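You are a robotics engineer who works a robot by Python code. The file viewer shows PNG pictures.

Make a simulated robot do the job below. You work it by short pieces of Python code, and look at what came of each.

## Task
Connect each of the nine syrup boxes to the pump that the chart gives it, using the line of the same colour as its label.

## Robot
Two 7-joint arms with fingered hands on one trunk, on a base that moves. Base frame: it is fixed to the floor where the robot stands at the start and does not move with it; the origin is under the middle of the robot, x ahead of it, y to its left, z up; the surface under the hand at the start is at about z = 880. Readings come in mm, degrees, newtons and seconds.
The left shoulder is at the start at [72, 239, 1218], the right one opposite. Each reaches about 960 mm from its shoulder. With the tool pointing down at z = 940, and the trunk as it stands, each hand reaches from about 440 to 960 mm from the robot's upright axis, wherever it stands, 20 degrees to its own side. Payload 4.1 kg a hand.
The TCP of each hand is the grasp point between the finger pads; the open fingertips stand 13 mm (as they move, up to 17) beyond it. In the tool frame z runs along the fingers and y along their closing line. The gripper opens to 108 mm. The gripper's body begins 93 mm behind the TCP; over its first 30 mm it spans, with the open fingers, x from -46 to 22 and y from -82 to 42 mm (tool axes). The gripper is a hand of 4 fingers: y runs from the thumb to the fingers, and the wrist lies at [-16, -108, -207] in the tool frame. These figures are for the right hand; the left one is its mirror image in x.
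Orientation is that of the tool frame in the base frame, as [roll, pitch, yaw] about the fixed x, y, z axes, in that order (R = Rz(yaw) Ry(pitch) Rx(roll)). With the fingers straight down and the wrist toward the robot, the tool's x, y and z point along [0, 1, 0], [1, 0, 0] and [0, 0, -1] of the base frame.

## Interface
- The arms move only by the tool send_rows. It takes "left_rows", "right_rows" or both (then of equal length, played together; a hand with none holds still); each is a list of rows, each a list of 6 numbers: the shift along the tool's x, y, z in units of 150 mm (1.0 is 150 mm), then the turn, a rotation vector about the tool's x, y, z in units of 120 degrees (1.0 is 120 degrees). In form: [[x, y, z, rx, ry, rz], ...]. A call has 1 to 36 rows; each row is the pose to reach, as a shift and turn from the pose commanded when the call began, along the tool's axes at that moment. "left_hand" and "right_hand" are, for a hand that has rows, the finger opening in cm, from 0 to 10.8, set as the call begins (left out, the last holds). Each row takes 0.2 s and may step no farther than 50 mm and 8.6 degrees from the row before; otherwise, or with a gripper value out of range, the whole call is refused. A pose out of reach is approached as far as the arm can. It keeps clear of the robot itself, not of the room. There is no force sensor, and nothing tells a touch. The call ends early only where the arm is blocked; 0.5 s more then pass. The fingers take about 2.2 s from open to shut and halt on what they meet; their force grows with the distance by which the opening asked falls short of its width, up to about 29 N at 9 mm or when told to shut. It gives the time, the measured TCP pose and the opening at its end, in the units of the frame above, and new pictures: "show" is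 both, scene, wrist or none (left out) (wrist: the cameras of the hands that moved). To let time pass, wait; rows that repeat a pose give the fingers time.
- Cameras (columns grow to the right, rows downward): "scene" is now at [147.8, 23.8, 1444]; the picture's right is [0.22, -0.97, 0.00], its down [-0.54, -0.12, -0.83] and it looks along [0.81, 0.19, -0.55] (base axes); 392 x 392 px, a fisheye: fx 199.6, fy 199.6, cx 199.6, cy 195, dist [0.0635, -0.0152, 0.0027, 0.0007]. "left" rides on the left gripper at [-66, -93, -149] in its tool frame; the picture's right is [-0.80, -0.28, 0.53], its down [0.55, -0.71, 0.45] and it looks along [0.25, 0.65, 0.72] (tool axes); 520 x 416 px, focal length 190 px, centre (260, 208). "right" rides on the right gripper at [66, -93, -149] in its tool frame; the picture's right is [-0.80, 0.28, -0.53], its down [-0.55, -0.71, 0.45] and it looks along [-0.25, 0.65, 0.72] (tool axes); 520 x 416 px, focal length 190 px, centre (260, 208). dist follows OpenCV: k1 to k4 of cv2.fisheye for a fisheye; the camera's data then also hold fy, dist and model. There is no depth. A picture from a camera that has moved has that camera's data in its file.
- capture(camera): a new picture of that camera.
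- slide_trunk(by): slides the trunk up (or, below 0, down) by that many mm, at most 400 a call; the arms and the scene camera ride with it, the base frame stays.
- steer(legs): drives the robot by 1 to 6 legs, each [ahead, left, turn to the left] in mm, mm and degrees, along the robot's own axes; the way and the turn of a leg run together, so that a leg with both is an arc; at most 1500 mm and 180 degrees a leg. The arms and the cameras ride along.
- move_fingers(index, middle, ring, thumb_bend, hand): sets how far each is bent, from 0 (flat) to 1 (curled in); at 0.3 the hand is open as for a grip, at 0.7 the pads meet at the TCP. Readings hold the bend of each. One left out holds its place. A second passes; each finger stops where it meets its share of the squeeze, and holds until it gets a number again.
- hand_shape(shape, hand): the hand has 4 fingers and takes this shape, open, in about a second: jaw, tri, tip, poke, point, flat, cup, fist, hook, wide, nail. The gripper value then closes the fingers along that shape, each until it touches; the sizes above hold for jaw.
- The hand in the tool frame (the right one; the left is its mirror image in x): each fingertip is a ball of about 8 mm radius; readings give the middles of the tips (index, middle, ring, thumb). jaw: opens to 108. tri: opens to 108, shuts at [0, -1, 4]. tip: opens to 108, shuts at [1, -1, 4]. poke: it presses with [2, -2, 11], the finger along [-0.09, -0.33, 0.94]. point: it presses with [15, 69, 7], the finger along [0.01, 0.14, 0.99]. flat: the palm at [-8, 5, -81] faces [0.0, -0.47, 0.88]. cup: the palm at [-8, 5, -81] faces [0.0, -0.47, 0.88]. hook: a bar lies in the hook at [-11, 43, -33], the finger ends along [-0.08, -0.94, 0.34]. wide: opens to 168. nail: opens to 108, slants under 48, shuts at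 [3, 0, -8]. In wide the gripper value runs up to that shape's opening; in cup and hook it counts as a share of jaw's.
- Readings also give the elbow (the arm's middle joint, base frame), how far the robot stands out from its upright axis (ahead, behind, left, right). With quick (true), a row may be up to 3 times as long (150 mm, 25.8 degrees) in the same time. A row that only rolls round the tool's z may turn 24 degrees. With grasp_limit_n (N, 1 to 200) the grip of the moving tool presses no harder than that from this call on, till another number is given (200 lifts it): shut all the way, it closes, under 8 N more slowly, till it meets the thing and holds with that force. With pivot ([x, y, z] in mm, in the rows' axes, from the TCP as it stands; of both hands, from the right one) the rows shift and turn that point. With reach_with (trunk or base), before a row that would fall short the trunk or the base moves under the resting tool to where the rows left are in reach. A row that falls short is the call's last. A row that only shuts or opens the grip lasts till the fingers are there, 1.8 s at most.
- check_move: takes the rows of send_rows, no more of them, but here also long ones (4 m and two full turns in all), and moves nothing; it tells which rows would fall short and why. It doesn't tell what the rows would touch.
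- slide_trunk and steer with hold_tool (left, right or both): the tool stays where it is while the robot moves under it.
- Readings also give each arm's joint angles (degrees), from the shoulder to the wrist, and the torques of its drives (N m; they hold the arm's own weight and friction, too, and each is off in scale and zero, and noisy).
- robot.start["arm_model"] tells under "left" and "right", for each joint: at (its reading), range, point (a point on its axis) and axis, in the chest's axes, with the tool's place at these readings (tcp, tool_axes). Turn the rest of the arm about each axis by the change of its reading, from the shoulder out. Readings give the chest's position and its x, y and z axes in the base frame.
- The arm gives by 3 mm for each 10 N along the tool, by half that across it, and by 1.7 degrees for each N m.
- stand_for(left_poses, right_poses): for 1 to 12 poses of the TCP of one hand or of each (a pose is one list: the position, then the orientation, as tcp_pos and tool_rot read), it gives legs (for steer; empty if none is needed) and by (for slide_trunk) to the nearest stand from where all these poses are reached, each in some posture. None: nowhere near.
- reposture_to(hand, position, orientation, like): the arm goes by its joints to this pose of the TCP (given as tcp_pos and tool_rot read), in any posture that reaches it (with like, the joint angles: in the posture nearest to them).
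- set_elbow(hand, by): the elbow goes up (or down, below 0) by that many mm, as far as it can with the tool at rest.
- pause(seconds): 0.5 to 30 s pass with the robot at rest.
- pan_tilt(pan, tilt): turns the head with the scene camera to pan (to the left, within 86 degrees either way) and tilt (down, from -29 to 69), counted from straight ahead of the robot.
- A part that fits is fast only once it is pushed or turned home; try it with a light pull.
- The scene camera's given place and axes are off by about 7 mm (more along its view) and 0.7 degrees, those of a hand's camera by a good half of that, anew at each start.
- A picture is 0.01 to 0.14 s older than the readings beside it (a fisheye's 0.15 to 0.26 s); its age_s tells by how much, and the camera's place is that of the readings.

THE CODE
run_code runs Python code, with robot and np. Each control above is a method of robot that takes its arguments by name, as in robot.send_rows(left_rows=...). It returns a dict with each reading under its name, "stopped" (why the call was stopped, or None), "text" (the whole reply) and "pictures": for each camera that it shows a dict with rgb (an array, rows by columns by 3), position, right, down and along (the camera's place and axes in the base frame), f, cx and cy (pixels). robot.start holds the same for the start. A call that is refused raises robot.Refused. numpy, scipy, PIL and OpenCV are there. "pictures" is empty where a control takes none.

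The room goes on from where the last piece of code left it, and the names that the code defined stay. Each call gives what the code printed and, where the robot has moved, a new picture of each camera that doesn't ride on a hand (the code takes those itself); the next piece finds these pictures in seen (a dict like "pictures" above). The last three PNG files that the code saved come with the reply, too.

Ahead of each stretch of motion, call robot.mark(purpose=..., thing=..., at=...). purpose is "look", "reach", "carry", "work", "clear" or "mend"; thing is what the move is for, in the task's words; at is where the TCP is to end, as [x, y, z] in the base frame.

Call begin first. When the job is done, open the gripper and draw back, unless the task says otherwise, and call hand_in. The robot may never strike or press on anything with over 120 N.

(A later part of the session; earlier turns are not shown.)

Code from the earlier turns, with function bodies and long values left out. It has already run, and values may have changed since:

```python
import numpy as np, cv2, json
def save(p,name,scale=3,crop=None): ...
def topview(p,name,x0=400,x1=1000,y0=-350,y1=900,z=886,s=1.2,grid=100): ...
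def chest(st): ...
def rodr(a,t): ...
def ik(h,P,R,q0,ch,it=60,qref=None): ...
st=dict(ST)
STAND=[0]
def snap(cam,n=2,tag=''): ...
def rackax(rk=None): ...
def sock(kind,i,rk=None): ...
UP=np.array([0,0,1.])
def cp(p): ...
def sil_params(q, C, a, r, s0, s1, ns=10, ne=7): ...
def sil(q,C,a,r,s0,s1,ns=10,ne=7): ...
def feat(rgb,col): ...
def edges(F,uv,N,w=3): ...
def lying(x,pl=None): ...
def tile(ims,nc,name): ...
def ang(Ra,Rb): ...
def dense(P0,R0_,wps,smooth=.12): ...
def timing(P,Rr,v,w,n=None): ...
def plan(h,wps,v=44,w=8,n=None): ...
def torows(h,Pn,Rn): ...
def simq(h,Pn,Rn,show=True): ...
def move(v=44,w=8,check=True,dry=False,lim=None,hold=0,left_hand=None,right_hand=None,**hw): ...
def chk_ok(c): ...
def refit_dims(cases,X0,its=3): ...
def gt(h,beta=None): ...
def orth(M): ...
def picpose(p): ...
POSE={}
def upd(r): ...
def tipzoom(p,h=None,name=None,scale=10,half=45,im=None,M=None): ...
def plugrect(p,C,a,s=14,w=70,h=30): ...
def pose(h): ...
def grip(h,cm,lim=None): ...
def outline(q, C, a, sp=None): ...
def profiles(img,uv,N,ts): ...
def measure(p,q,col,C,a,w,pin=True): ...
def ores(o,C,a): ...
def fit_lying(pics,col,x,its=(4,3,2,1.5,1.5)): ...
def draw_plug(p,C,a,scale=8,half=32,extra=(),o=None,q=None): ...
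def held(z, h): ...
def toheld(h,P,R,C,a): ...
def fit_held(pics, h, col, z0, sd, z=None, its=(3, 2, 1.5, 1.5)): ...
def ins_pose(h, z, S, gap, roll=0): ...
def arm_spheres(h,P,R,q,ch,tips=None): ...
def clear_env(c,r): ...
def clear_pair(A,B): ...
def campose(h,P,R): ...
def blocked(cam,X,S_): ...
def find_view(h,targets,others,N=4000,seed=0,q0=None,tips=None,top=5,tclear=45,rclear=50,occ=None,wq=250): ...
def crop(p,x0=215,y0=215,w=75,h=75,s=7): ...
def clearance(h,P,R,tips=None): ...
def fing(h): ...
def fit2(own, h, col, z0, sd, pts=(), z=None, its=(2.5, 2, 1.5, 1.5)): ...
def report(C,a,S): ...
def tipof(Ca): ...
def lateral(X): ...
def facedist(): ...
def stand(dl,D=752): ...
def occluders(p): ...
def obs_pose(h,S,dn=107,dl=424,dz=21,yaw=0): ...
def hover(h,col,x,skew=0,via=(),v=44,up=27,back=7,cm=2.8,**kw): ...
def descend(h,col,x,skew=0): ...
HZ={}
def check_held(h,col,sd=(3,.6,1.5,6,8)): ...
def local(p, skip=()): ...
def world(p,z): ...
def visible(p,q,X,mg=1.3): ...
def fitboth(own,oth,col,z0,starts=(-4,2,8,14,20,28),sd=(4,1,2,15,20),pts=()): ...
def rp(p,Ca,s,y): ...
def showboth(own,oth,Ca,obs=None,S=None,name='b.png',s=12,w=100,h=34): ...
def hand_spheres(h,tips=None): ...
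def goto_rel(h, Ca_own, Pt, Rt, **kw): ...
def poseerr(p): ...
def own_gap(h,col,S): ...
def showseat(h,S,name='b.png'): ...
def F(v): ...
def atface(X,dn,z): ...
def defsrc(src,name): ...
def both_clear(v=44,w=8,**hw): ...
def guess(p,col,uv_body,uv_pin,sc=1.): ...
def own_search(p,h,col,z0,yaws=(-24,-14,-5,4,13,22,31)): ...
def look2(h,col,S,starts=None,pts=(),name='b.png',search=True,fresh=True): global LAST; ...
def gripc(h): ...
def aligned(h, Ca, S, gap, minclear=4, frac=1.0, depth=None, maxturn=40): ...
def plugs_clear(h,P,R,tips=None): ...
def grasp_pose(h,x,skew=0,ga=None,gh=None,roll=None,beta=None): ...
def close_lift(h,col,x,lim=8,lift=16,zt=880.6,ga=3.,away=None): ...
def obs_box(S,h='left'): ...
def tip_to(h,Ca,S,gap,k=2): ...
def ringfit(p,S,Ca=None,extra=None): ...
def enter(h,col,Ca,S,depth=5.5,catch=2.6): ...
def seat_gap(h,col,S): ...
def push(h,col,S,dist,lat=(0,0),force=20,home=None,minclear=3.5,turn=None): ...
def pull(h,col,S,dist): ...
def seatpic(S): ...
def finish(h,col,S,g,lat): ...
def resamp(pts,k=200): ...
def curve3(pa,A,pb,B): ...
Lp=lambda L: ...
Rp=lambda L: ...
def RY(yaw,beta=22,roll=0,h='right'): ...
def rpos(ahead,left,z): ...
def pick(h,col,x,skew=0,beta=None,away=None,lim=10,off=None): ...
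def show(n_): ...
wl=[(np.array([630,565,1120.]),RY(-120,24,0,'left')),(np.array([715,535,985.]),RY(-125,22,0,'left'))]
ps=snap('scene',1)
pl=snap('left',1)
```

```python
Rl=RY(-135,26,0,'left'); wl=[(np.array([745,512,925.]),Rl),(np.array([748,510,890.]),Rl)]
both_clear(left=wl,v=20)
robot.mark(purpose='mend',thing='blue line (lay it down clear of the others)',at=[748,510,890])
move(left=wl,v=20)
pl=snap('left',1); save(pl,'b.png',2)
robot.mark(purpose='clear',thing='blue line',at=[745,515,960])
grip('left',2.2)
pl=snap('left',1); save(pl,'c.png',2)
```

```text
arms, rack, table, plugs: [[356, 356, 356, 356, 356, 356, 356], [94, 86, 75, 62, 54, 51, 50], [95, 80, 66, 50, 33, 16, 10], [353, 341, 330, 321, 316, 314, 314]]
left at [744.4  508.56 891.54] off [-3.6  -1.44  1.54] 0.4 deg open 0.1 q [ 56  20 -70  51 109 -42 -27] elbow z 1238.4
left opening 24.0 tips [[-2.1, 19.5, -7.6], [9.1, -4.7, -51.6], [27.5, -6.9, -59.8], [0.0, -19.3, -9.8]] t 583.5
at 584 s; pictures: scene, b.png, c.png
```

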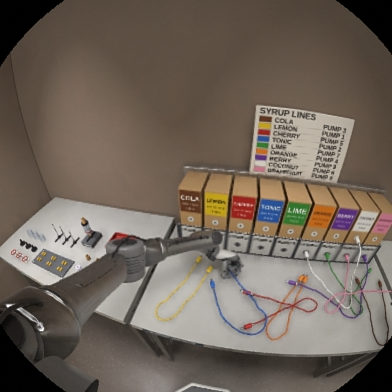

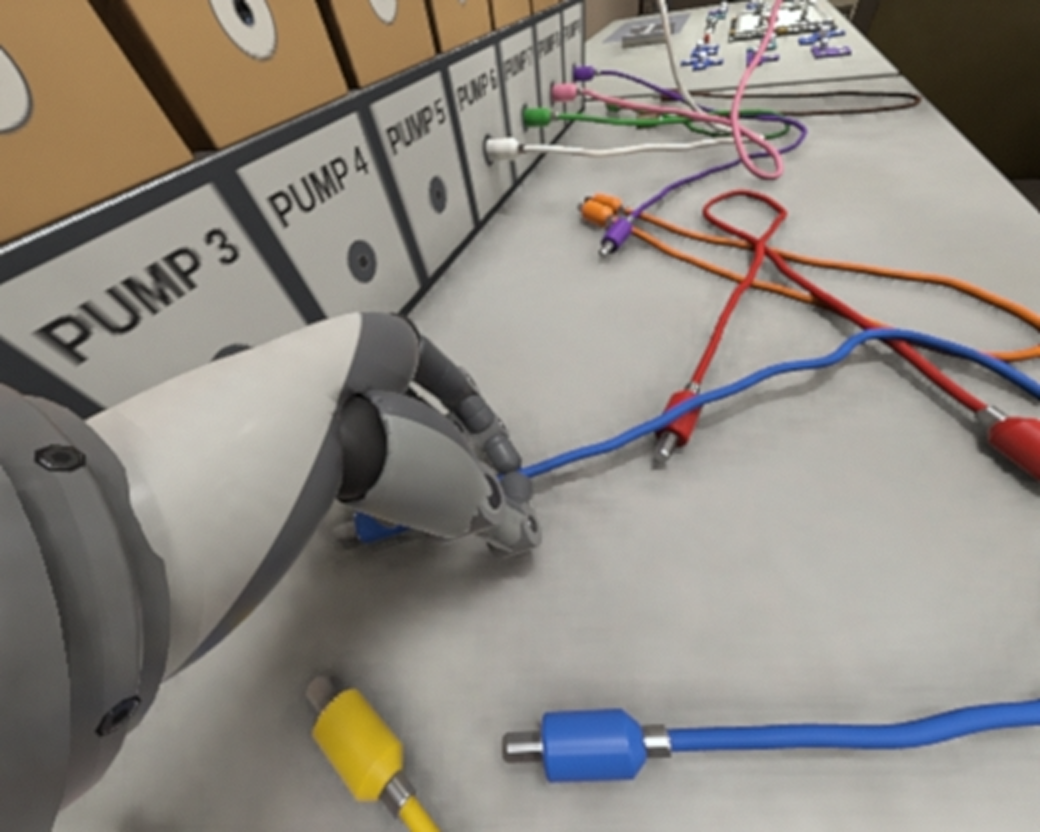

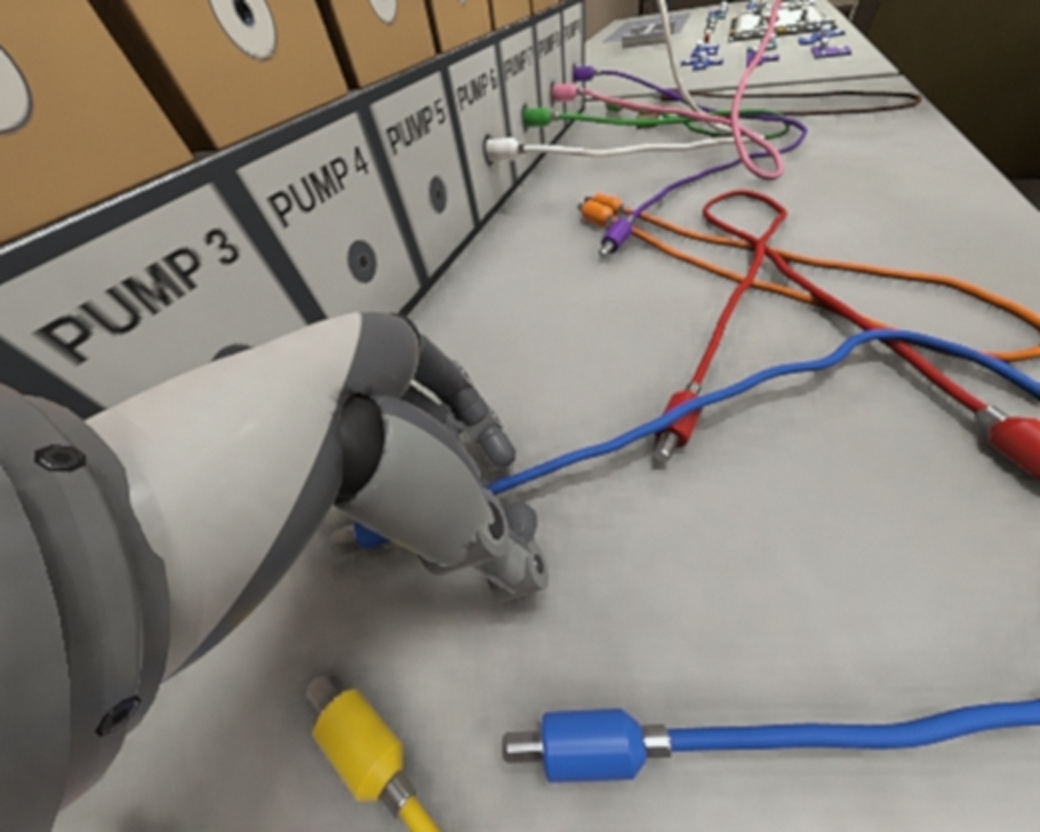

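```python
S=sock('B',9); col='pink'; h='right'
Po,Ro=obs_box(S); print(Po, lateral(S), lateral(Po))
P_,R_=pose('left')
# after the base has moved right by dl and ahead by dx, the observer should be ~120 mm short of its place
dl=lateral(S)[0]+300; dx=facedist()-752; n,l=rackax()
Pw=Po-l*dl-n*dx+l*90-n*60+UP*10; print(dl,dx,Pw)
wl=[(P_+[-3,-2,45],R_),(Pw,Ro)]
both_clear(left=wl,v=40); 
pr=snap('right',1)
best=[]
for pt in (30,45,60,75):
    z0=HZ[h].copy(); z0[4]=pt
    z,e,obs,Ca=fit_held([pr],h,col,z0,np.array([4,.8,2.5,15,15.]),its=(4,3,2,1.5,1.5)); print(pt,z,e); best.append(draw_plug(pr,*Ca,7,34,o=obs[0],q=obs[0]['q']))
tile(best,4,'a.png'); print(HZ)
```

```text
[ 855.86   19.33 1111.42] (-673.7009635374219, 816.681362223093) (-498.9323132197244, 709.2889335306083)
-373.7009635374219 64.93672050347527 [ 670.54  462.37 1121.42]
arms, rack, table, plugs: [[356, 356, 356, 356, 356, 356, 356, 356], [55, 70, 95, 113, 132, 151, 170, 177], [31, 66, 99, 132, 165, 198, 231, 242], [306, 307, 312, 320, 333, 349, 367, 374]]
30 [ 1.98 -0.08  9.63 -6.77 56.  ] 0.3888321460002984
45 [ 2.2  -0.02  9.84 -9.97 57.46] 0.48381880529937754
60 [  2.22  -0.03   9.9  -10.48  57.77] 0.4832161862293623
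75 [  2.08   0.02   9.6  -10.75  58.81] 0.44299738316650844
{'right': array([ 2.79, -0.52,  8.64,  1.41, -1.86])}
at 591 s; pictures: a.png
```

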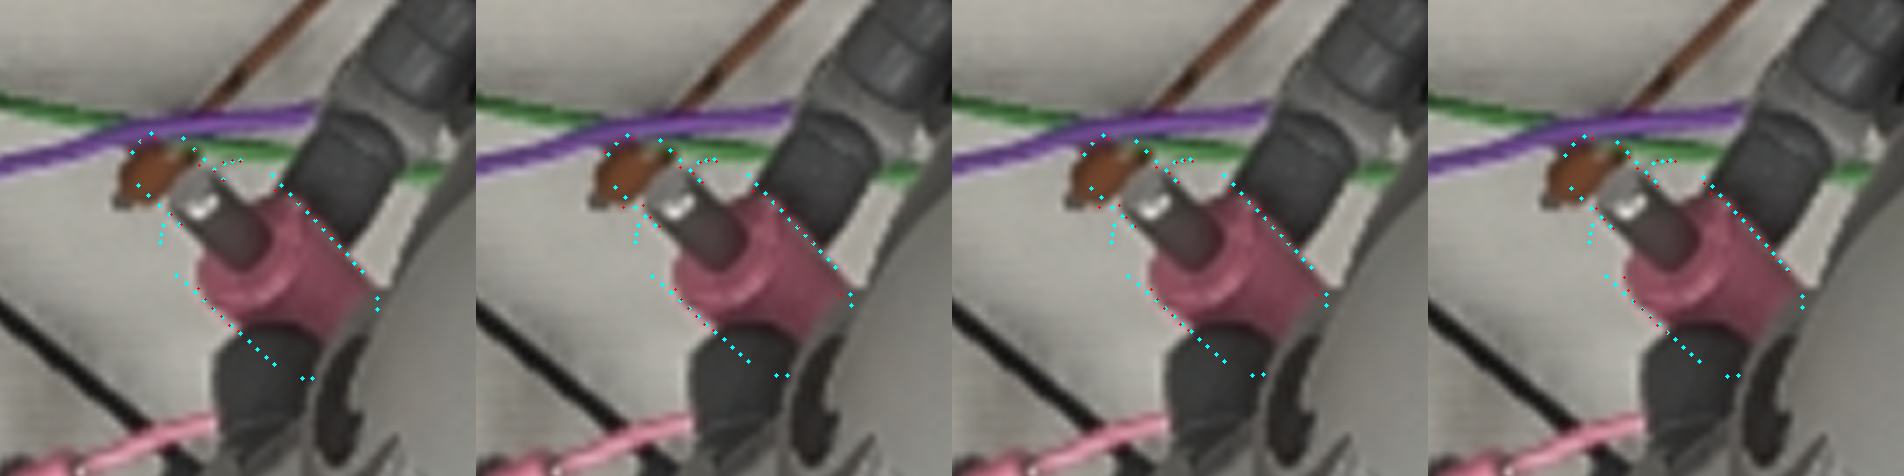

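```python
best=[]
for d_ in (-3,-1,1):
  for pt in (50,65):
    z0=np.array([-2.7+d_*np.cos(np.radians(pt)),-.3,8.8+d_*np.sin(np.radians(pt)),-5,pt])
    z,e,obs,Ca=fit_held([pr],h,col,z0,np.array([2,.8,2,15,15.]),its=(3,2,1.5,1.5)); print(d_,pt,z,e); best.append(draw_plug(pr,*Ca,7,34,o=obs[0],q=obs[0]['q']))
tile(best,3,'a.png')
robot.mark(purpose='clear',thing='blue line',at=F(Pw))
move(left=wl,v=40)
pl=snap('left',1); save(pl,'b.png',2)
```

```text
-3 50 [-3.49 -0.85  4.11  0.6  51.59] 0.20704780496406308
-3 65 [-3.17 -0.63  4.08 -6.81 56.8 ] 0.2254902378439502
-1 50 [-3.68 -1.11  4.29  7.53 45.61] 0.23085222585788417
-1 65 [-1.56 -0.48  5.93 -5.41 55.81] 0.2349766891762674
1 50 [ 1.96 -0.16  9.72 -6.69 56.77] 0.44125755509583986
1 65 [ 2.   -0.15  9.74 -7.85 57.1 ] 0.38871006402893205
left at [ 670.57  464.58 1119.99] off [ 0.03  2.21 -1.42] 0.3 deg open 23.6 q [ 60  38 -75 118  28 -67  89] elbow z 1302.1
at 596 s; pictures: scene, a.png, b.png
```

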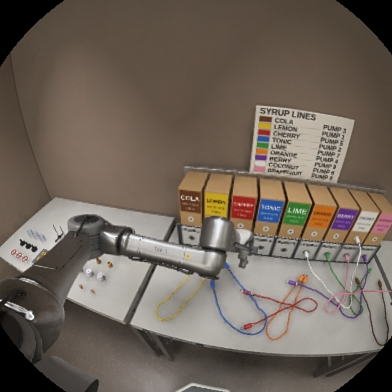

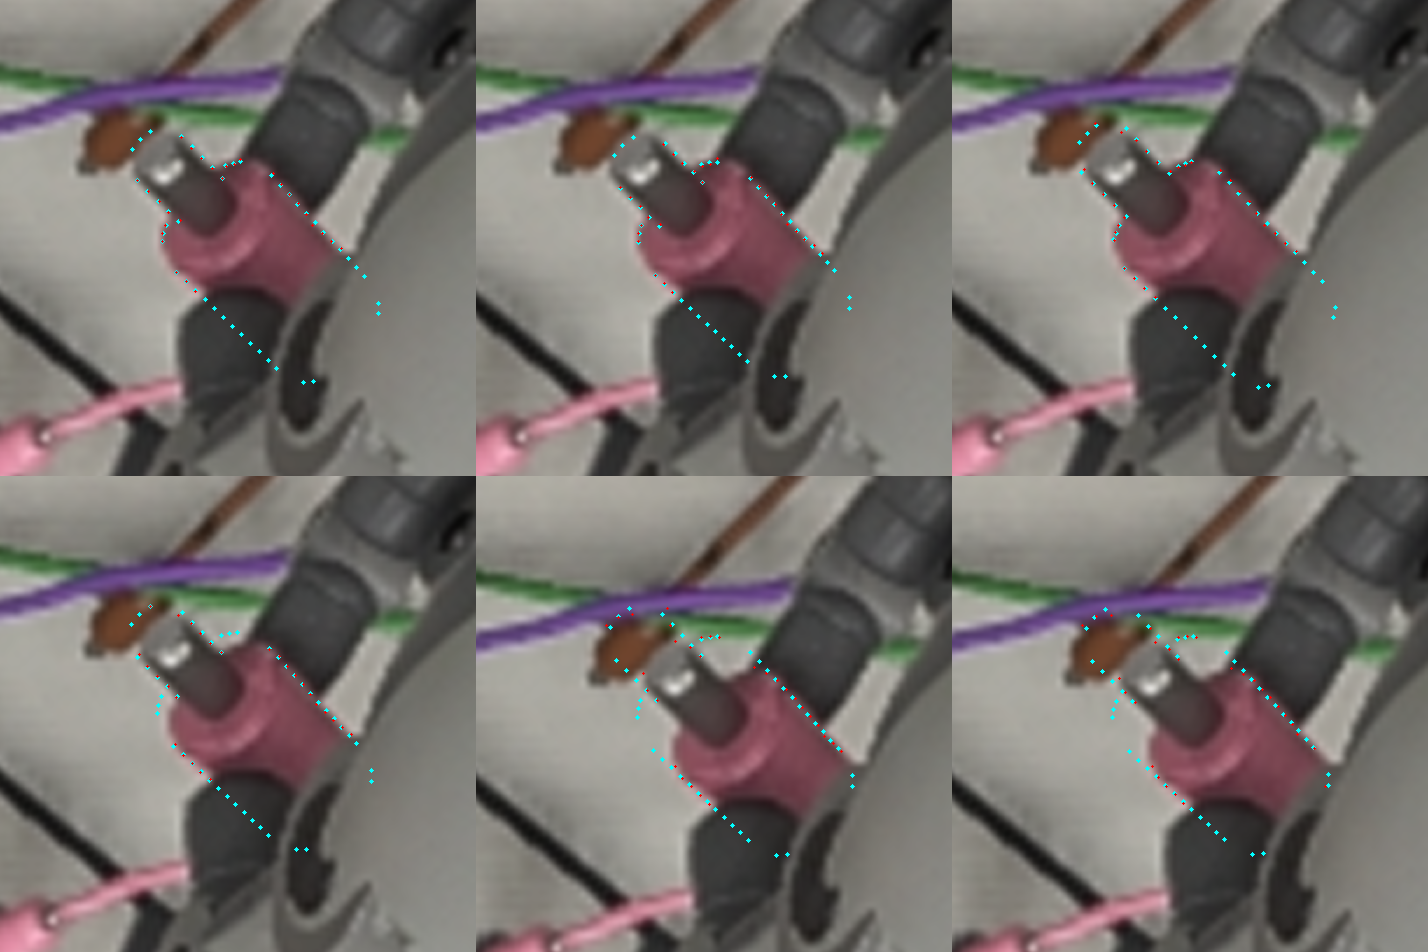

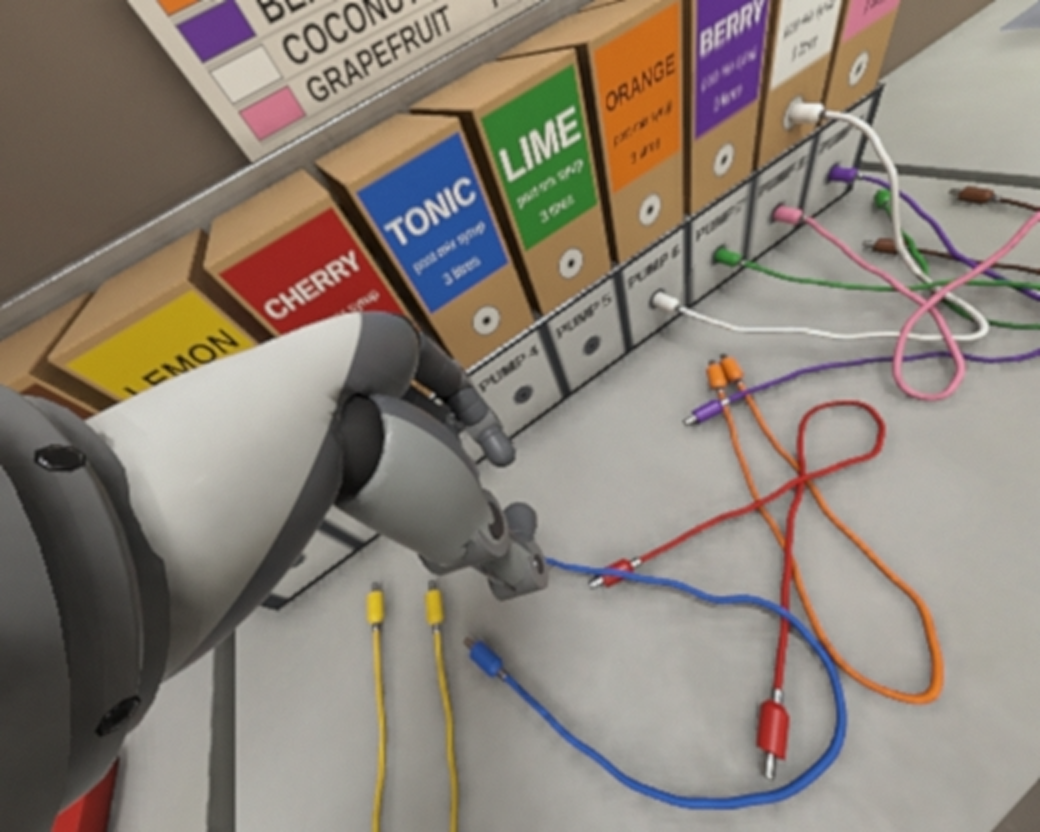

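```python
zs=np.array([-3.49,-.85,4.11,.6,51.6]); n,l=rackax()
c,C=chest(st); ch2=(c+l*dl+n*dx,C)
P_,R_=pose('right'); q=np.array(st['right_joint angles'])
for f_ in np.linspace(0,1,6):
    q,e,er,pts=ik('right',P_,R_,q,(c+(l*dl+n*dx)*f_,C),it=14); print(np.round(q),round(e),round(er),np.round(pts[3]))
z_ins=np.array([-6.9,-.5,7,0,0.])
Pi,Ri=ins_pose('right',z_ins,S,16,98); print(Pi)
for Pq,Rq in [(np.array([690,-260,1040.]),RY(-25,32,92)),(np.array([720,-320,1030.]),RY(-5,32,98)),(np.array([820,-250,1050.]),RY(10,32,98)),(Pi,Ri)]:
    q,e,er,pts=ik('right',Pq,Rq,q,ch2,it=25); print(Pq,np.round(q),round(e),round(er),np.round(pts[3]),clearance('right',Pq,Rq))
print(ang(R_,RY(-42,32,80)))
```

```text
[ -0.  27.  37. 102.  46. -77. 145.] 0 0 [ 233.    6. 1092.]
[  1.  14.  39. 115.  36. -85. 144.] 0 0 [ 255.   15. 1059.]
[  2.   2.  38. 125.  27. -89. 142.] 0 0 [ 271.   21. 1044.]
[ -1.  -8.  31. 133.  18. -89. 143.] 0 0 [ 268.   16. 1043.]
[ -8. -14.  17. 138.   8. -85. 147.] 0 0 [ 243.  -13. 1052.]
[-18. -17.  -1. 140.  -4. -78. 154.] 0 0 [ 212.  -63. 1066.]
[ 947.77 -137.87 1059.89]
[ 690. -260. 1040.] [-19.   5.  25. 132.  53. -77. 139.] 0 0 [ 203. -227. 1057.] (np.float64(305.9), np.float64(109.4))
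[ 720. -320. 1030.] [-16.  33.  24. 108.  90. -73. 121.] 0 0 [ 251. -393. 1116.] (np.float64(292.7), np.float64(91.8))
[ 820. -250. 1050.] [  4.  44.   6.  93.  99. -73. 117.] 0 0 [ 387. -428. 1155.] (np.float64(173.9), np.float64(111.8))
[ 947.77 -137.87 1059.89] [ 23.  37.  -8.  80.  89. -65. 124.] 0 0 [ 507. -359. 1160.] (np.float64(30.9), np.float64(121.7))
1.7971800667094322
at 601 s; pictures: none, as the robot has not moved
```

```python
robot.mark(purpose='carry',thing='grapefruit (pink) line to the grapefruit box',at=F(S-n*37))
upd(robot.steer(legs=[[0.,-200.,0.]])); STAND[0]+=1
upd(robot.steer(legs=[[float(facedist()-752),float(lateral(S)[0]+300),0.]],hold_tool='right')); STAND[0]+=1
print(st['robot x, y, heading'],facedist(),lateral(S),pose('right')[0],pose('left')[0],fing('right'),st['right_joint angles'])
ps=snap('scene',1); pl=snap('left',1); pr=snap('right',1)
save(crop(ps,150,170,242,200,5),'a.png',1); save(pl,'b.png',2); save(pr,'c.png',2)
```

```text
[192.9, 64.8, 7.2] 757.2696281221556 (-303.4058690973945, 751.6163416460292) [ 714.38 -361.83 1059.82] [ 786.61  103.46 1120.47] t 609.1 open 11.4 idx [1.4, 13.5, -6.8] th [1.3, -15.2, -8.5] mid z -63.9 [-17.9, 16.3, 21.0, 131.7, 32.8, -74.3, 162.1]
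at 612 s; pictures: scene, a.png, b.png, c.png
```

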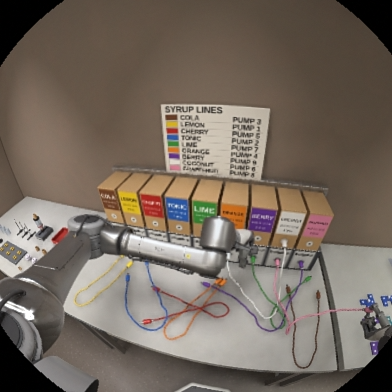

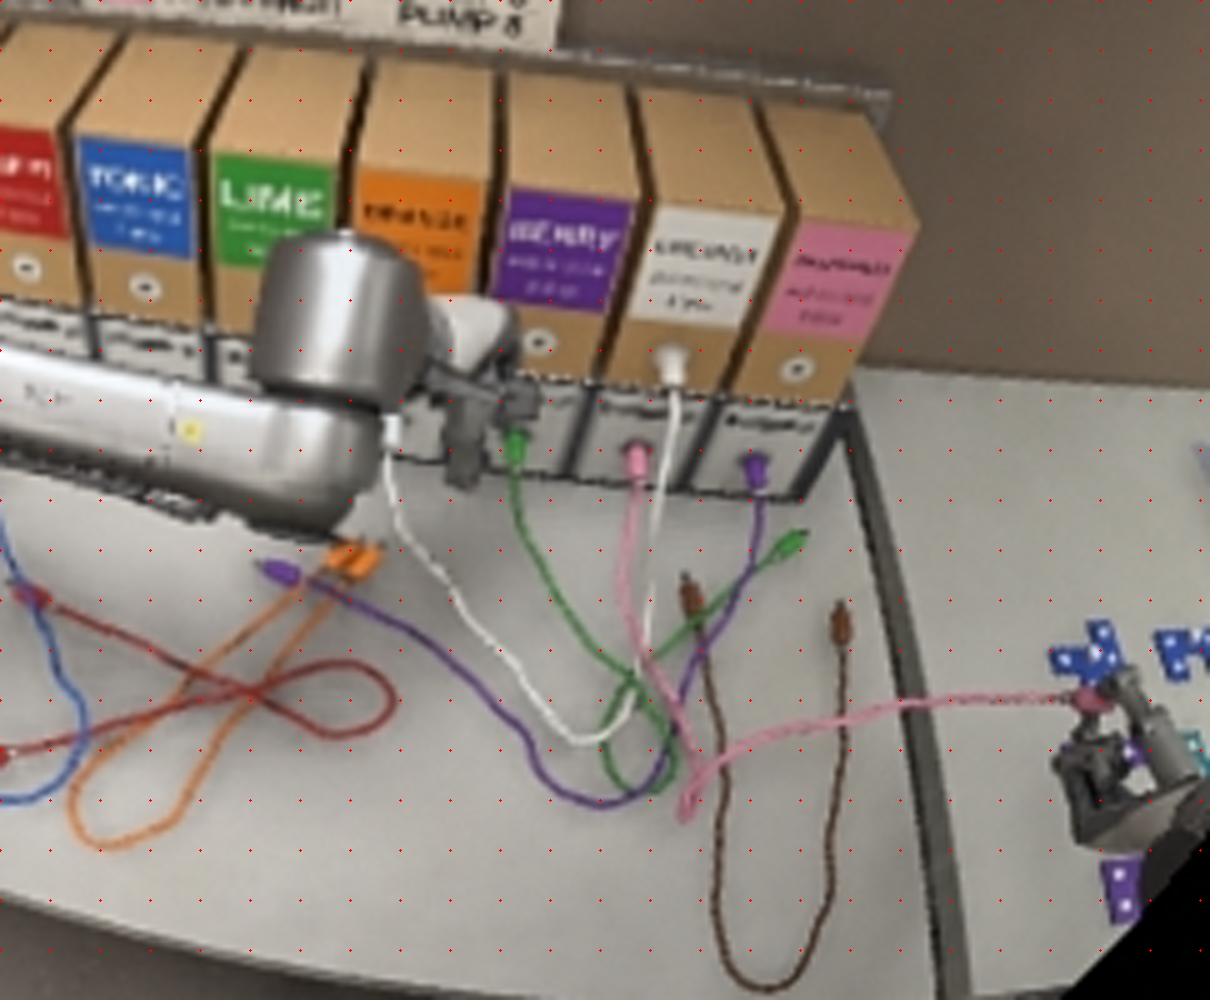

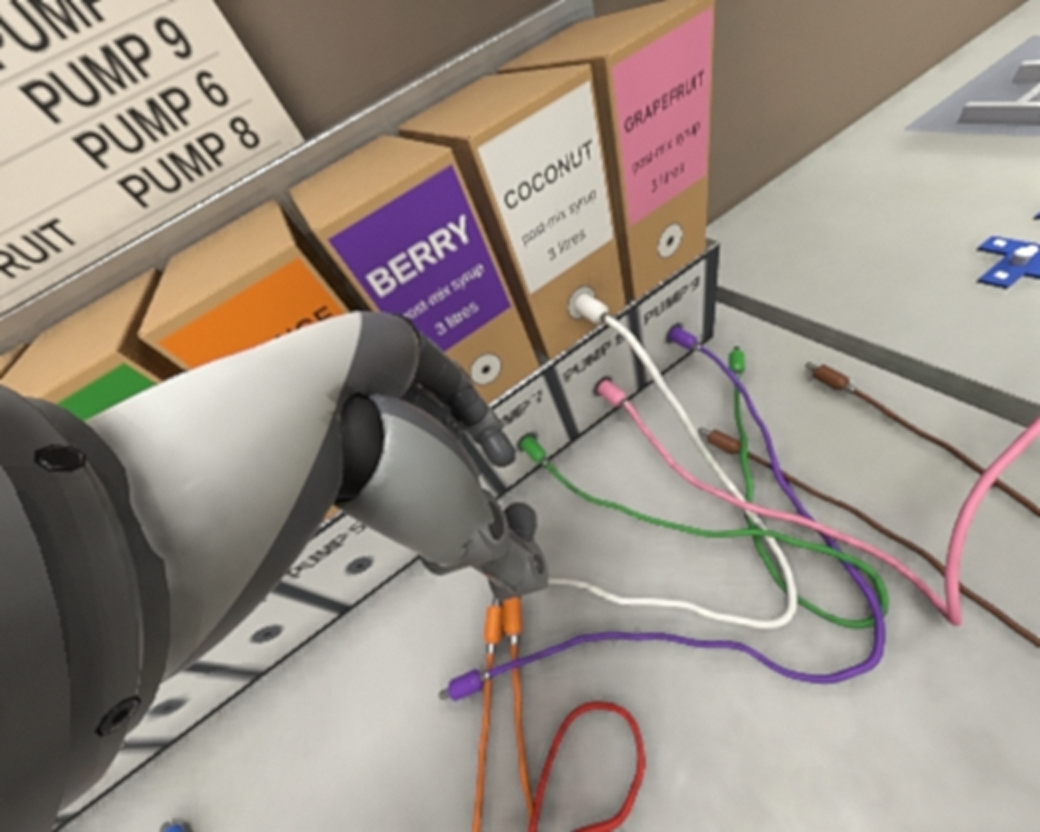

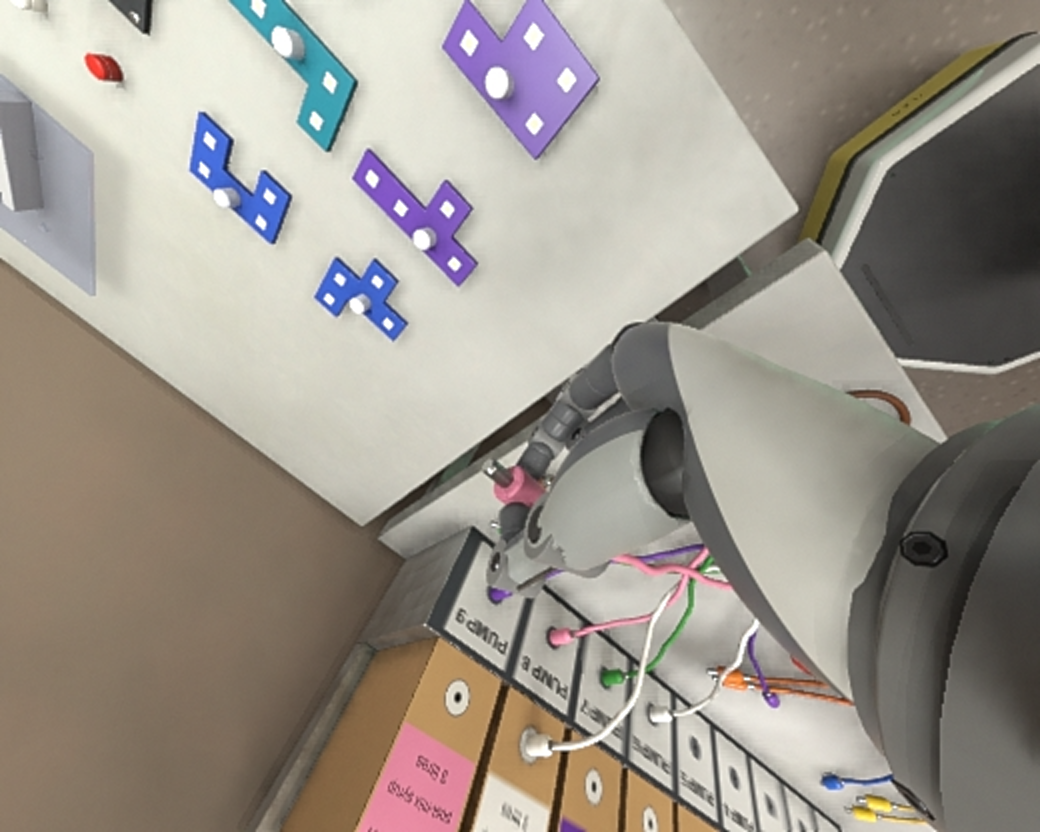

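```python
Po,Ro=obs_box(S)
wr=[(np.array([785,-315,1055.]),RY(-20,32,88)),(np.array([862,-210,1058.]),RY(2,32,95)),(S-n*62+[0,0,1]+l*6,RY(8,32,96))]
wl=[(Po,Ro)]
both_clear(right=wr,left=wl,v=26); move(right=wr,left=wl,v=26)
pr=snap('right',1); pl=snap('left',1)
save(pl,'b.png',2); save(crop(pr,215,205,100,100,8),'a.png',1); print(fing('right'))
```

```text
arms, rack, table, plugs: [[356, 356, 356, 356, 352, 325, 298, 271, 245, 218, 193, 168, 160], [107, 103, 98, 93, 88, 83, 78, 73, 69, 64, 59, 54, 52], [139, 136, 133, 130, 129, 127, 126, 125, 125, 124, 124, 125, 125], [170, 162, 153, 145, 137, 129, 121, 113, 105, 98, 91, 79, 76]]
right at [ 922.41 -142.69 1060.5 ] off [-0.47 -0.48  0.08] 0.3 deg open 11.9 q [ 19  27   7  88  76 -79 125] elbow z 1120.2
left at [ 855.64   18.18 1111.41] off [-0.23 -1.15 -0.  ] 0.2 deg open 23.6 q [ 66  24 -76  99  32 -64  86] elbow z 1299.1
t 615.0 open 11.9 idx [2.4, 14.2, -6.4] th [1.3, -15.2, -8.5] mid z -63.8
at 618 s; pictures: scene, b.png, a.png
```

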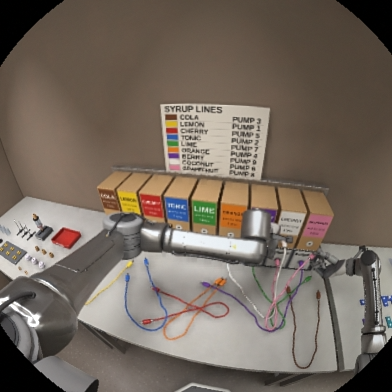

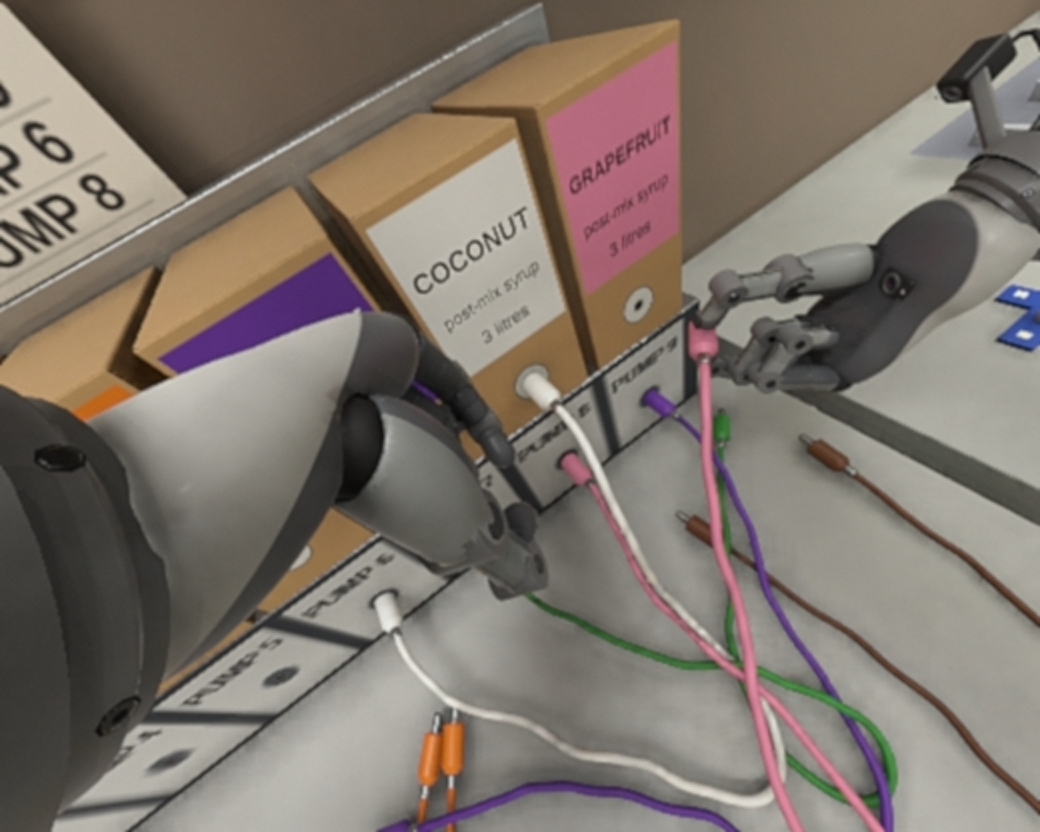

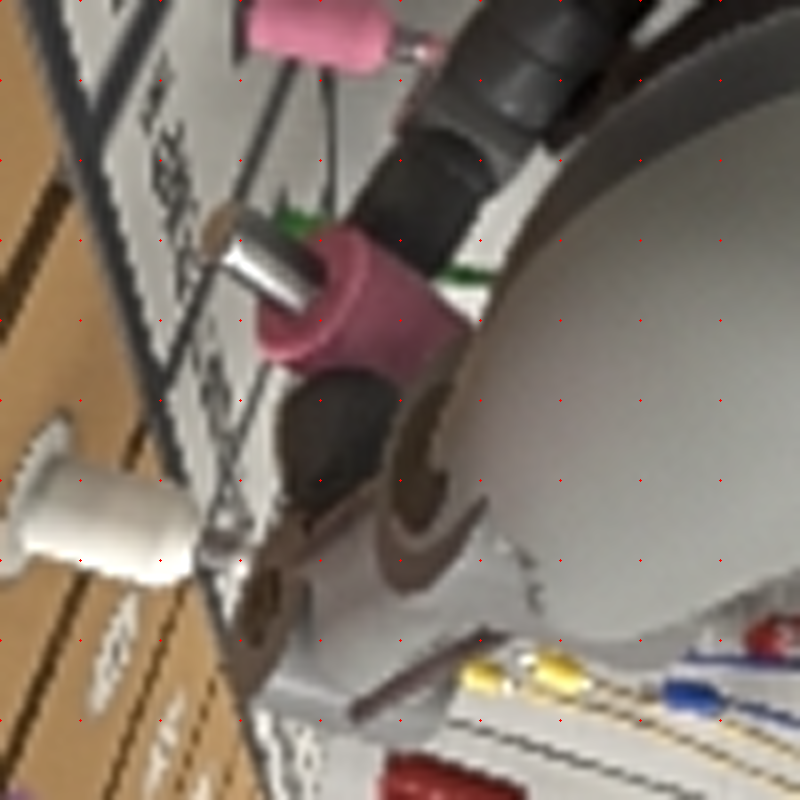

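```python
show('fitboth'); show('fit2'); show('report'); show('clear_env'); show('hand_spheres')
def refit_sw(p,h,col,ds=(-5,-3),pts=(20,35,50),yws=(-8,5)):
    out=[]
    for d_ in ds:
        for pt in pts:
            for yw in yws:
                z0=np.array([-2.7+d_*np.cos(np.radians(pt)),-.5,8.+d_*np.sin(np.radians(pt)),yw,pt])
                z,e,obs,Ca=fit_held([p],h,col,z0,np.array([2.5,.8,2,15,12.]),its=(3,2,1.5,1.5)); o=obs[0]
                sc_=float((o['W']*np.exp(-.5*(ores(o,*Ca)/np.maximum(o['W'],1e-3)/.5)**2)).sum()); out.append((sc_,z,e,obs,Ca))
    out.sort(key=lambda t:-t[0]); return out
pr=snap('right',1); out=refit_sw(pr,h,col)
for o in out[:5]: print('%.1f'%o[0],o[1],'%.2f'%o[2])
tile([draw_plug(pr,*o[4],7,34,o=o[3][0],q=o[3][0]['q']) for o in out[:3]],3,'a.png')
```

```text
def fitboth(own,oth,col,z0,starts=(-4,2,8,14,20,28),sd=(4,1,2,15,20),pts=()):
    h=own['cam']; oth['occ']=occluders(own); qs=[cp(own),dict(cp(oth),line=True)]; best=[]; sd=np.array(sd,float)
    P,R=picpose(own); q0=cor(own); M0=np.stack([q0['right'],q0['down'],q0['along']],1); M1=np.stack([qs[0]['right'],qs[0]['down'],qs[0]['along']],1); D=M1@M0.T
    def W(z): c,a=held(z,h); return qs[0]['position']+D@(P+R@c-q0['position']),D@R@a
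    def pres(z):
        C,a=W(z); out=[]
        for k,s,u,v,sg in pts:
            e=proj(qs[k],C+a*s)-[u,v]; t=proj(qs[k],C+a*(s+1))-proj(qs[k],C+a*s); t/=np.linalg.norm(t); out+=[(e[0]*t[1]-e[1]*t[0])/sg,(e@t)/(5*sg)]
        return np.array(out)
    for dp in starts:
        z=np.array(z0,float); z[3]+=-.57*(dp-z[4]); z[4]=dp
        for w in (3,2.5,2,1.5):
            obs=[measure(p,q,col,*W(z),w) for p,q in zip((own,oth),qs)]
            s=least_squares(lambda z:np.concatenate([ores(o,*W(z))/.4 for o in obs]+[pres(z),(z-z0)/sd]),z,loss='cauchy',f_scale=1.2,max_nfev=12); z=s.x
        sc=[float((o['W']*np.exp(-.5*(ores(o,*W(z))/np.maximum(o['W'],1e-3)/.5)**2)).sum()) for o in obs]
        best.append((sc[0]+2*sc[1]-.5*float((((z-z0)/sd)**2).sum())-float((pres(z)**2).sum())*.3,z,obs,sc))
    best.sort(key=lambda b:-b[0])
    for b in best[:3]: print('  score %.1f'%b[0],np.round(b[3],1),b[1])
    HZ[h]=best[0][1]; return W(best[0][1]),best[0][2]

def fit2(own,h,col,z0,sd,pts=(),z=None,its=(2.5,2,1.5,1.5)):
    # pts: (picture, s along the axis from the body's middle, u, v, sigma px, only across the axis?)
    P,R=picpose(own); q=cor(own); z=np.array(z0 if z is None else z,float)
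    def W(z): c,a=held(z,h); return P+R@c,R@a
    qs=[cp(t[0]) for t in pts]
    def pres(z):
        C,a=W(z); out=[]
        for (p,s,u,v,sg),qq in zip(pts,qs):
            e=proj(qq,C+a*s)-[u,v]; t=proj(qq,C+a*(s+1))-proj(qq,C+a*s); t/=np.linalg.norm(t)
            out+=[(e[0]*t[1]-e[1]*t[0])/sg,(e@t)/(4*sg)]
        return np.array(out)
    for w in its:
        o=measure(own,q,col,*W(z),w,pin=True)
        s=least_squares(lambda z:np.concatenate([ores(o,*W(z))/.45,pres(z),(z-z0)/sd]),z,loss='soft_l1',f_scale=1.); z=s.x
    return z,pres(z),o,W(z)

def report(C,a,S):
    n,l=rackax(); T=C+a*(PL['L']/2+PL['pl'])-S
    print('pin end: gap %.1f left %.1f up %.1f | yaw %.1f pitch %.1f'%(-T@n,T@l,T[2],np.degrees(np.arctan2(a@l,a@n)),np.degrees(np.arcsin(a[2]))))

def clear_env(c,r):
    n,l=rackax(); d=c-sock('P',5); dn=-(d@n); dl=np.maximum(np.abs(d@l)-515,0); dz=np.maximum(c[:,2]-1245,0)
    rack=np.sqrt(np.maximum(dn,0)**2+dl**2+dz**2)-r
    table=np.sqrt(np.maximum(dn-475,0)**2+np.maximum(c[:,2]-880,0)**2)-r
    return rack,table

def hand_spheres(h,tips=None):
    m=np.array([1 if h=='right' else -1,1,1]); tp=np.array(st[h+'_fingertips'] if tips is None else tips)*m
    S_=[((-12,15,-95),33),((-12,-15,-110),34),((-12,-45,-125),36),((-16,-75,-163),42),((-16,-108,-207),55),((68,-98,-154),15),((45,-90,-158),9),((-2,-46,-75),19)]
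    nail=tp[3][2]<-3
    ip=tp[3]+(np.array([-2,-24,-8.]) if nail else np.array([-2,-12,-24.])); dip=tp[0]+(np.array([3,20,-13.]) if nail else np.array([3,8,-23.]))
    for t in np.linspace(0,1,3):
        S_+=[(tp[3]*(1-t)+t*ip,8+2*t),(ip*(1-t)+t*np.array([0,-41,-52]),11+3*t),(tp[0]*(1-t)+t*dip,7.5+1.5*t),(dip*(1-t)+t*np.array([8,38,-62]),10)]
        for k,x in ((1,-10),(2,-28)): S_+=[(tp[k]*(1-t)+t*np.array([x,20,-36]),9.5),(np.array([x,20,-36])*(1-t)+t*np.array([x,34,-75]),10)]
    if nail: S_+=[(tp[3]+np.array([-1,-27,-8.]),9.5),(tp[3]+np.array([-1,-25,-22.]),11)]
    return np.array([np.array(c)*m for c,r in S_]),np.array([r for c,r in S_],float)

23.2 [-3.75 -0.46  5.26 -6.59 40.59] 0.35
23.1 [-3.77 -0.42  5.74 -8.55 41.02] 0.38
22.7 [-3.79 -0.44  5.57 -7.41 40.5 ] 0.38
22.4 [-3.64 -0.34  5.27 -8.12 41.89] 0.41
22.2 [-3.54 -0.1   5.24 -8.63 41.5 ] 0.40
at 623 s; pictures: a.png
```

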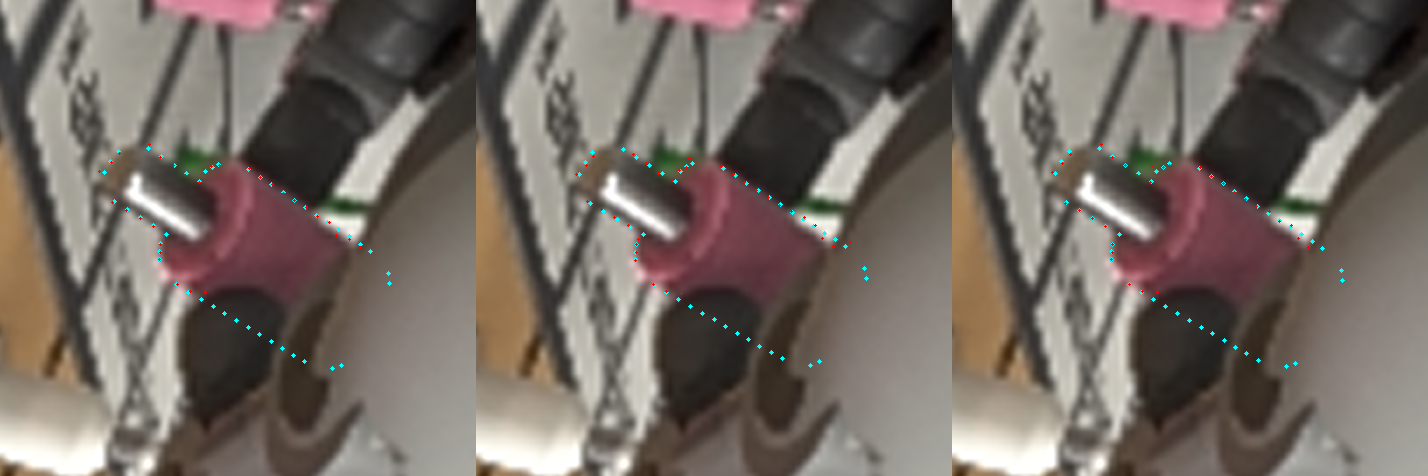

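```python
HZ[h]=out[0][1].copy()
Ca=look2(h,col,S,search=False,starts=[32,40,46])
P,R=pose(h); T=tipof(Ca)
for turn in (15,20,25,30,35):
    D=rodr(UP,np.radians(turn)); 
    print(turn,[clearance(h,S+n*d_+D@(P-T),D@R)[0] for d_ in (-5,0,4,8,14.4)], np.round(ik(h,S+D@(P-T),D@R,st['right_joint angles'],chest(st))[0]))
```

```text
still moving
still moving
rings ([-0.17, -0.09, -0.79], 48) ([-0.02, -0.01, -0.59], 48)
  score 82.0 [23.  29.6] [-3.25  0.27  4.56 -7.85 38.45]
  score 81.9 [23.  29.6] [-3.25  0.27  4.56 -7.85 38.45]
  score 81.7 [22.6 29.8] [-3.13  0.3   4.67 -8.08 38.41]
pin end: gap 45.0 left -16.3 up 1.1 | yaw -38.7 pitch 2.3
15 [np.float64(18.3), np.float64(13.3), np.float64(9.3), np.float64(5.3), np.float64(-1.1)] [ 37.  39. -15.  60.  99. -77. 106.]
20 [np.float64(18.2), np.float64(13.2), np.float64(9.2), np.float64(5.2), np.float64(-1.2)] [ 41.  38. -17.  52. 102. -82.  99.]
25 [np.float64(18.0), np.float64(13.0), np.float64(9.0), np.float64(5.0), np.float64(-1.4)] [ 47.  37. -19.  40. 102. -88.  90.]
30 [np.float64(13.5), np.float64(8.5), np.float64(4.5), np.float64(0.5), np.float64(-5.8)] [ 52.  33. -11.  29.  92. -96.  83.]
35 [np.float64(7.7), np.float64(2.7), np.float64(-1.2), np.float64(-5.0), np.float64(-10.9)] [  58.   32.  -12.   19.   90. -100.   75.]
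at 632 s; pictures: b.png
```

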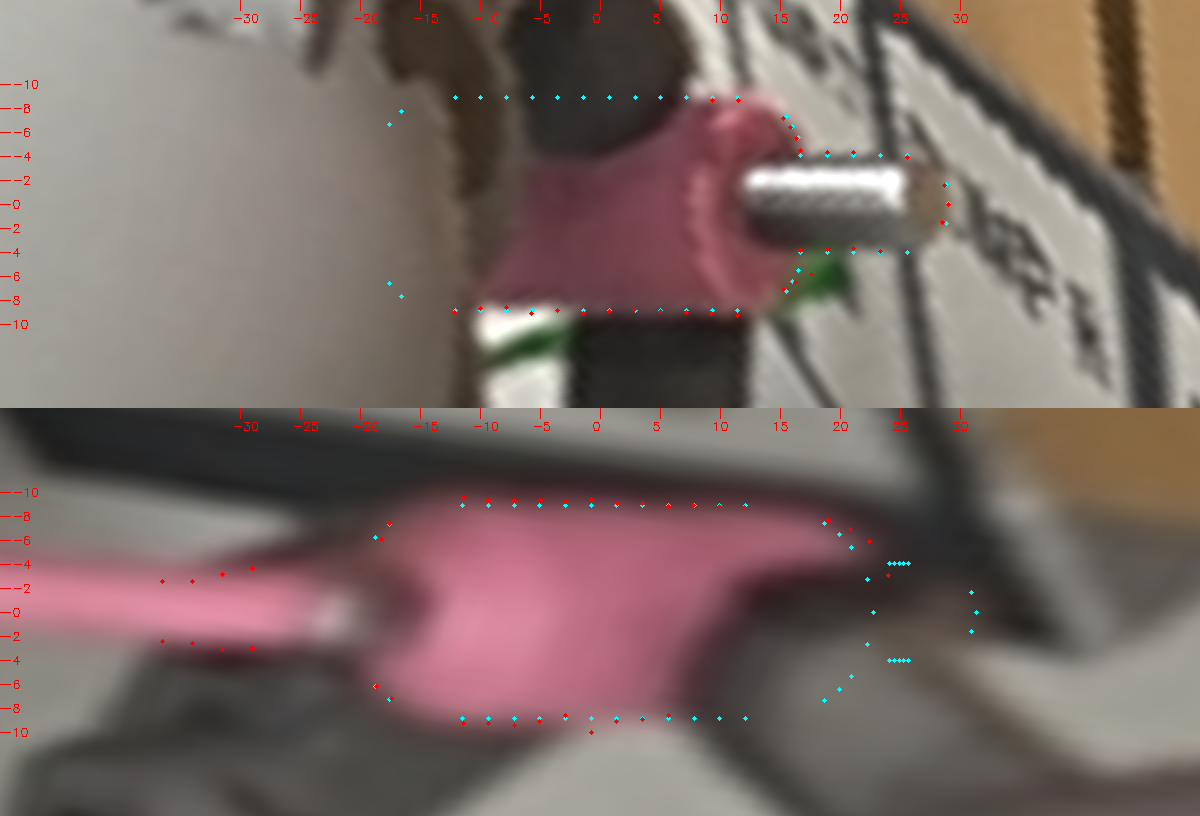

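```python
P,R=poseerr(LAST[0]); POSE[h]=(P,R); T=tipof(Ca); G=P+R@gripc(h)
for rl in (14,20,26):
    D1=rodr(n,np.radians(rl)); R1_=D1@R; yax=R1_[:,1]-n*(R1_[:,1]@n); yax/=np.linalg.norm(yax)
    D=rodr(yax,np.radians(-18))@D1; Rt=D@R; a_new=D@Ca[1]
    Gt=S-n*38; Pt=Gt+D@(P-G)
    print(rl,'pin dir',np.degrees(np.arctan2(a_new@l,a_new@n)).round(1),np.degrees(np.arcsin(a_new[2])).round(1),'up',np.round(Rt@gt(h)[1],2),clearance(h,Pt,Rt),plugs_clear(h,Pt+n*28,Rt),np.round(ik(h,Pt+n*28,Rt,st['right_joint angles'],chest(st))[0]))
```

```text
14 pin dir -21.2 -1.1 up [ 0.43 -0.84 -0.33] (np.float64(26.9), np.float64(105.0)) {} [ 48.  30.   7.  28.  91. -94.  85.]
20 pin dir -20.9 -3.3 up [ 0.42 -0.81 -0.42] (np.float64(26.9), np.float64(97.9)) {} [ 51.  29.  14.  19.  90. -97.  81.]
26 pin dir -20.5 -5.4 up [ 0.41 -0.76 -0.5 ] (np.float64(26.9), np.float64(91.3)) {} [ 49.  28.  20.  19.  89. -99.  81.]
at 632 s; pictures: none, as the robot has not moved
```

```python
c,C=chest(st)
for rl,tn in ((18,12),(18,16),(24,12)):
    D1=rodr(n,np.radians(rl)); R1_=D1@R; yax=R1_[:,1]-n*(R1_[:,1]@n); yax/=np.linalg.norm(yax)
    D=rodr(yax,np.radians(-tn))@D1; Rt=D@R; Pt=S-n*12+D@(P-G)
    for nm,cc in (('now',c),('down100',c-UP*100),('right100',c-l*100)):
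        q,e,er,pts=ik(h,Pt,Rt,st['right_joint angles'],(cc,C)); print(rl,tn,nm,np.round(q),round(e),np.round(pts[3]))
print(st['chest position'],st['trunk travel left (down, up)'])
```

```text
18 12 now [ 42.  31.   3.  37. 101. -87.  93.] 0 [ 605. -289. 1211.]
18 12 down100 [ 36.  38.  -2.  62. 109. -82. 112.] 0 [ 575. -340. 1109.]
18 12 right100 [ 34.  25.  -3.  58. 100. -76. 105.] 0 [ 581. -367. 1161.]
18 16 now [ 47.  29.  12.  27.  91. -94.  86.] 6 [ 627. -271. 1233.]
18 16 down100 [ 39.  38.  -4.  56. 111. -86. 106.] 0 [ 590. -333. 1122.]
18 16 right100 [ 38.  25.  -3.  51. 102. -80.  99.] 0 [ 599. -361. 1176.]
24 12 now [ 47.  28.  18.  25.  91. -94.  87.] 3 [ 625. -268. 1228.]
24 12 down100 [ 36.  35.   2.  58. 111. -85. 110.] 0 [ 577. -326. 1101.]
24 12 right100 [ 36.  23.   2.  52. 102. -80. 101.] 0 [ 588. -353. 1161.]
[203.6, 63.1, 1424.9] [-932.0, 8.0]
at 632 s; pictures: none, as the robot has not moved
```

```python
upd(robot.slide_trunk(by=-100,hold_tool='both')); STAND[0]+=1
P,R=pose(h); G=P+R@gripc(h)
D1=rodr(n,np.radians(20)); R1_=D1@R; yax=R1_[:,1]-n*(R1_[:,1]@n); yax/=np.linalg.norm(yax)
D=rodr(yax,np.radians(-16))@D1; Rt=D@R; Pt=S-n*37+l*4+D@(P-G)
both_clear(right=[(Pt,Rt)],v=10,w=5)
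move(right=[(Pt,Rt)],v=10,w=5)
pr=snap('right',1); out=refit_sw(pr,h,col,pts=(15,28,40))
for o in out[:3]: print('%.1f'%o[0],o[1],'%.2f'%o[2])
HZ[h]=out[0][1].copy(); Ca=look2(h,col,S,search=False,starts=HZ[h][4]+np.array([-7,0,7])); print(fing(h))
save(LAST[1],'a.png',2)
```

```text
arms, rack, table, plugs: [[159, 159, 160, 160, 161, 161, 160], [55, 50, 45, 39, 34, 29, 27], [109, 118, 113, 109, 104, 100, 98], [76, 73, 69, 66, 60, 55, 53]]
right at [ 945.84 -132.   1062.69] off [-1.08  0.68 -0.8 ] 0.6 deg open 12.7 q [ 34  29  14  66  98 -94 113] elbow z 1074.5
19.0 [ -3.36  -0.68   6.8  -20.35  44.66] 0.34
18.8 [ -3.38  -0.75   6.89 -19.95  44.43] 0.35
18.1 [ -3.24  -0.61   6.63 -20.15  44.93] 0.38
still moving
still moving
still moving
still moving
rings ([0.27, 0.53, -0.19], 44) ([-0.0, 0.16, -0.66], 48)
  score 75.7 [17.5 29.4] [-3.42 -0.98  6.73 -9.38 29.93]
  score 73.0 [16.  28.8] [ -3.4   -1.09   6.81 -10.01  29.96]
  score 32.4 [16.6  8.8] [ -2.96  -1.8    8.92 -34.4   54.11]
pin end: gap 12.3 left -1.7 up 1.2 | yaw -15.8 pitch 1.5
t 643.6 open 12.7 idx [3.3, 13.8, -7.1] th [1.3, -15.2, -8.5] mid z -63.2
at 655 s; pictures: scene, b.png, a.png
```

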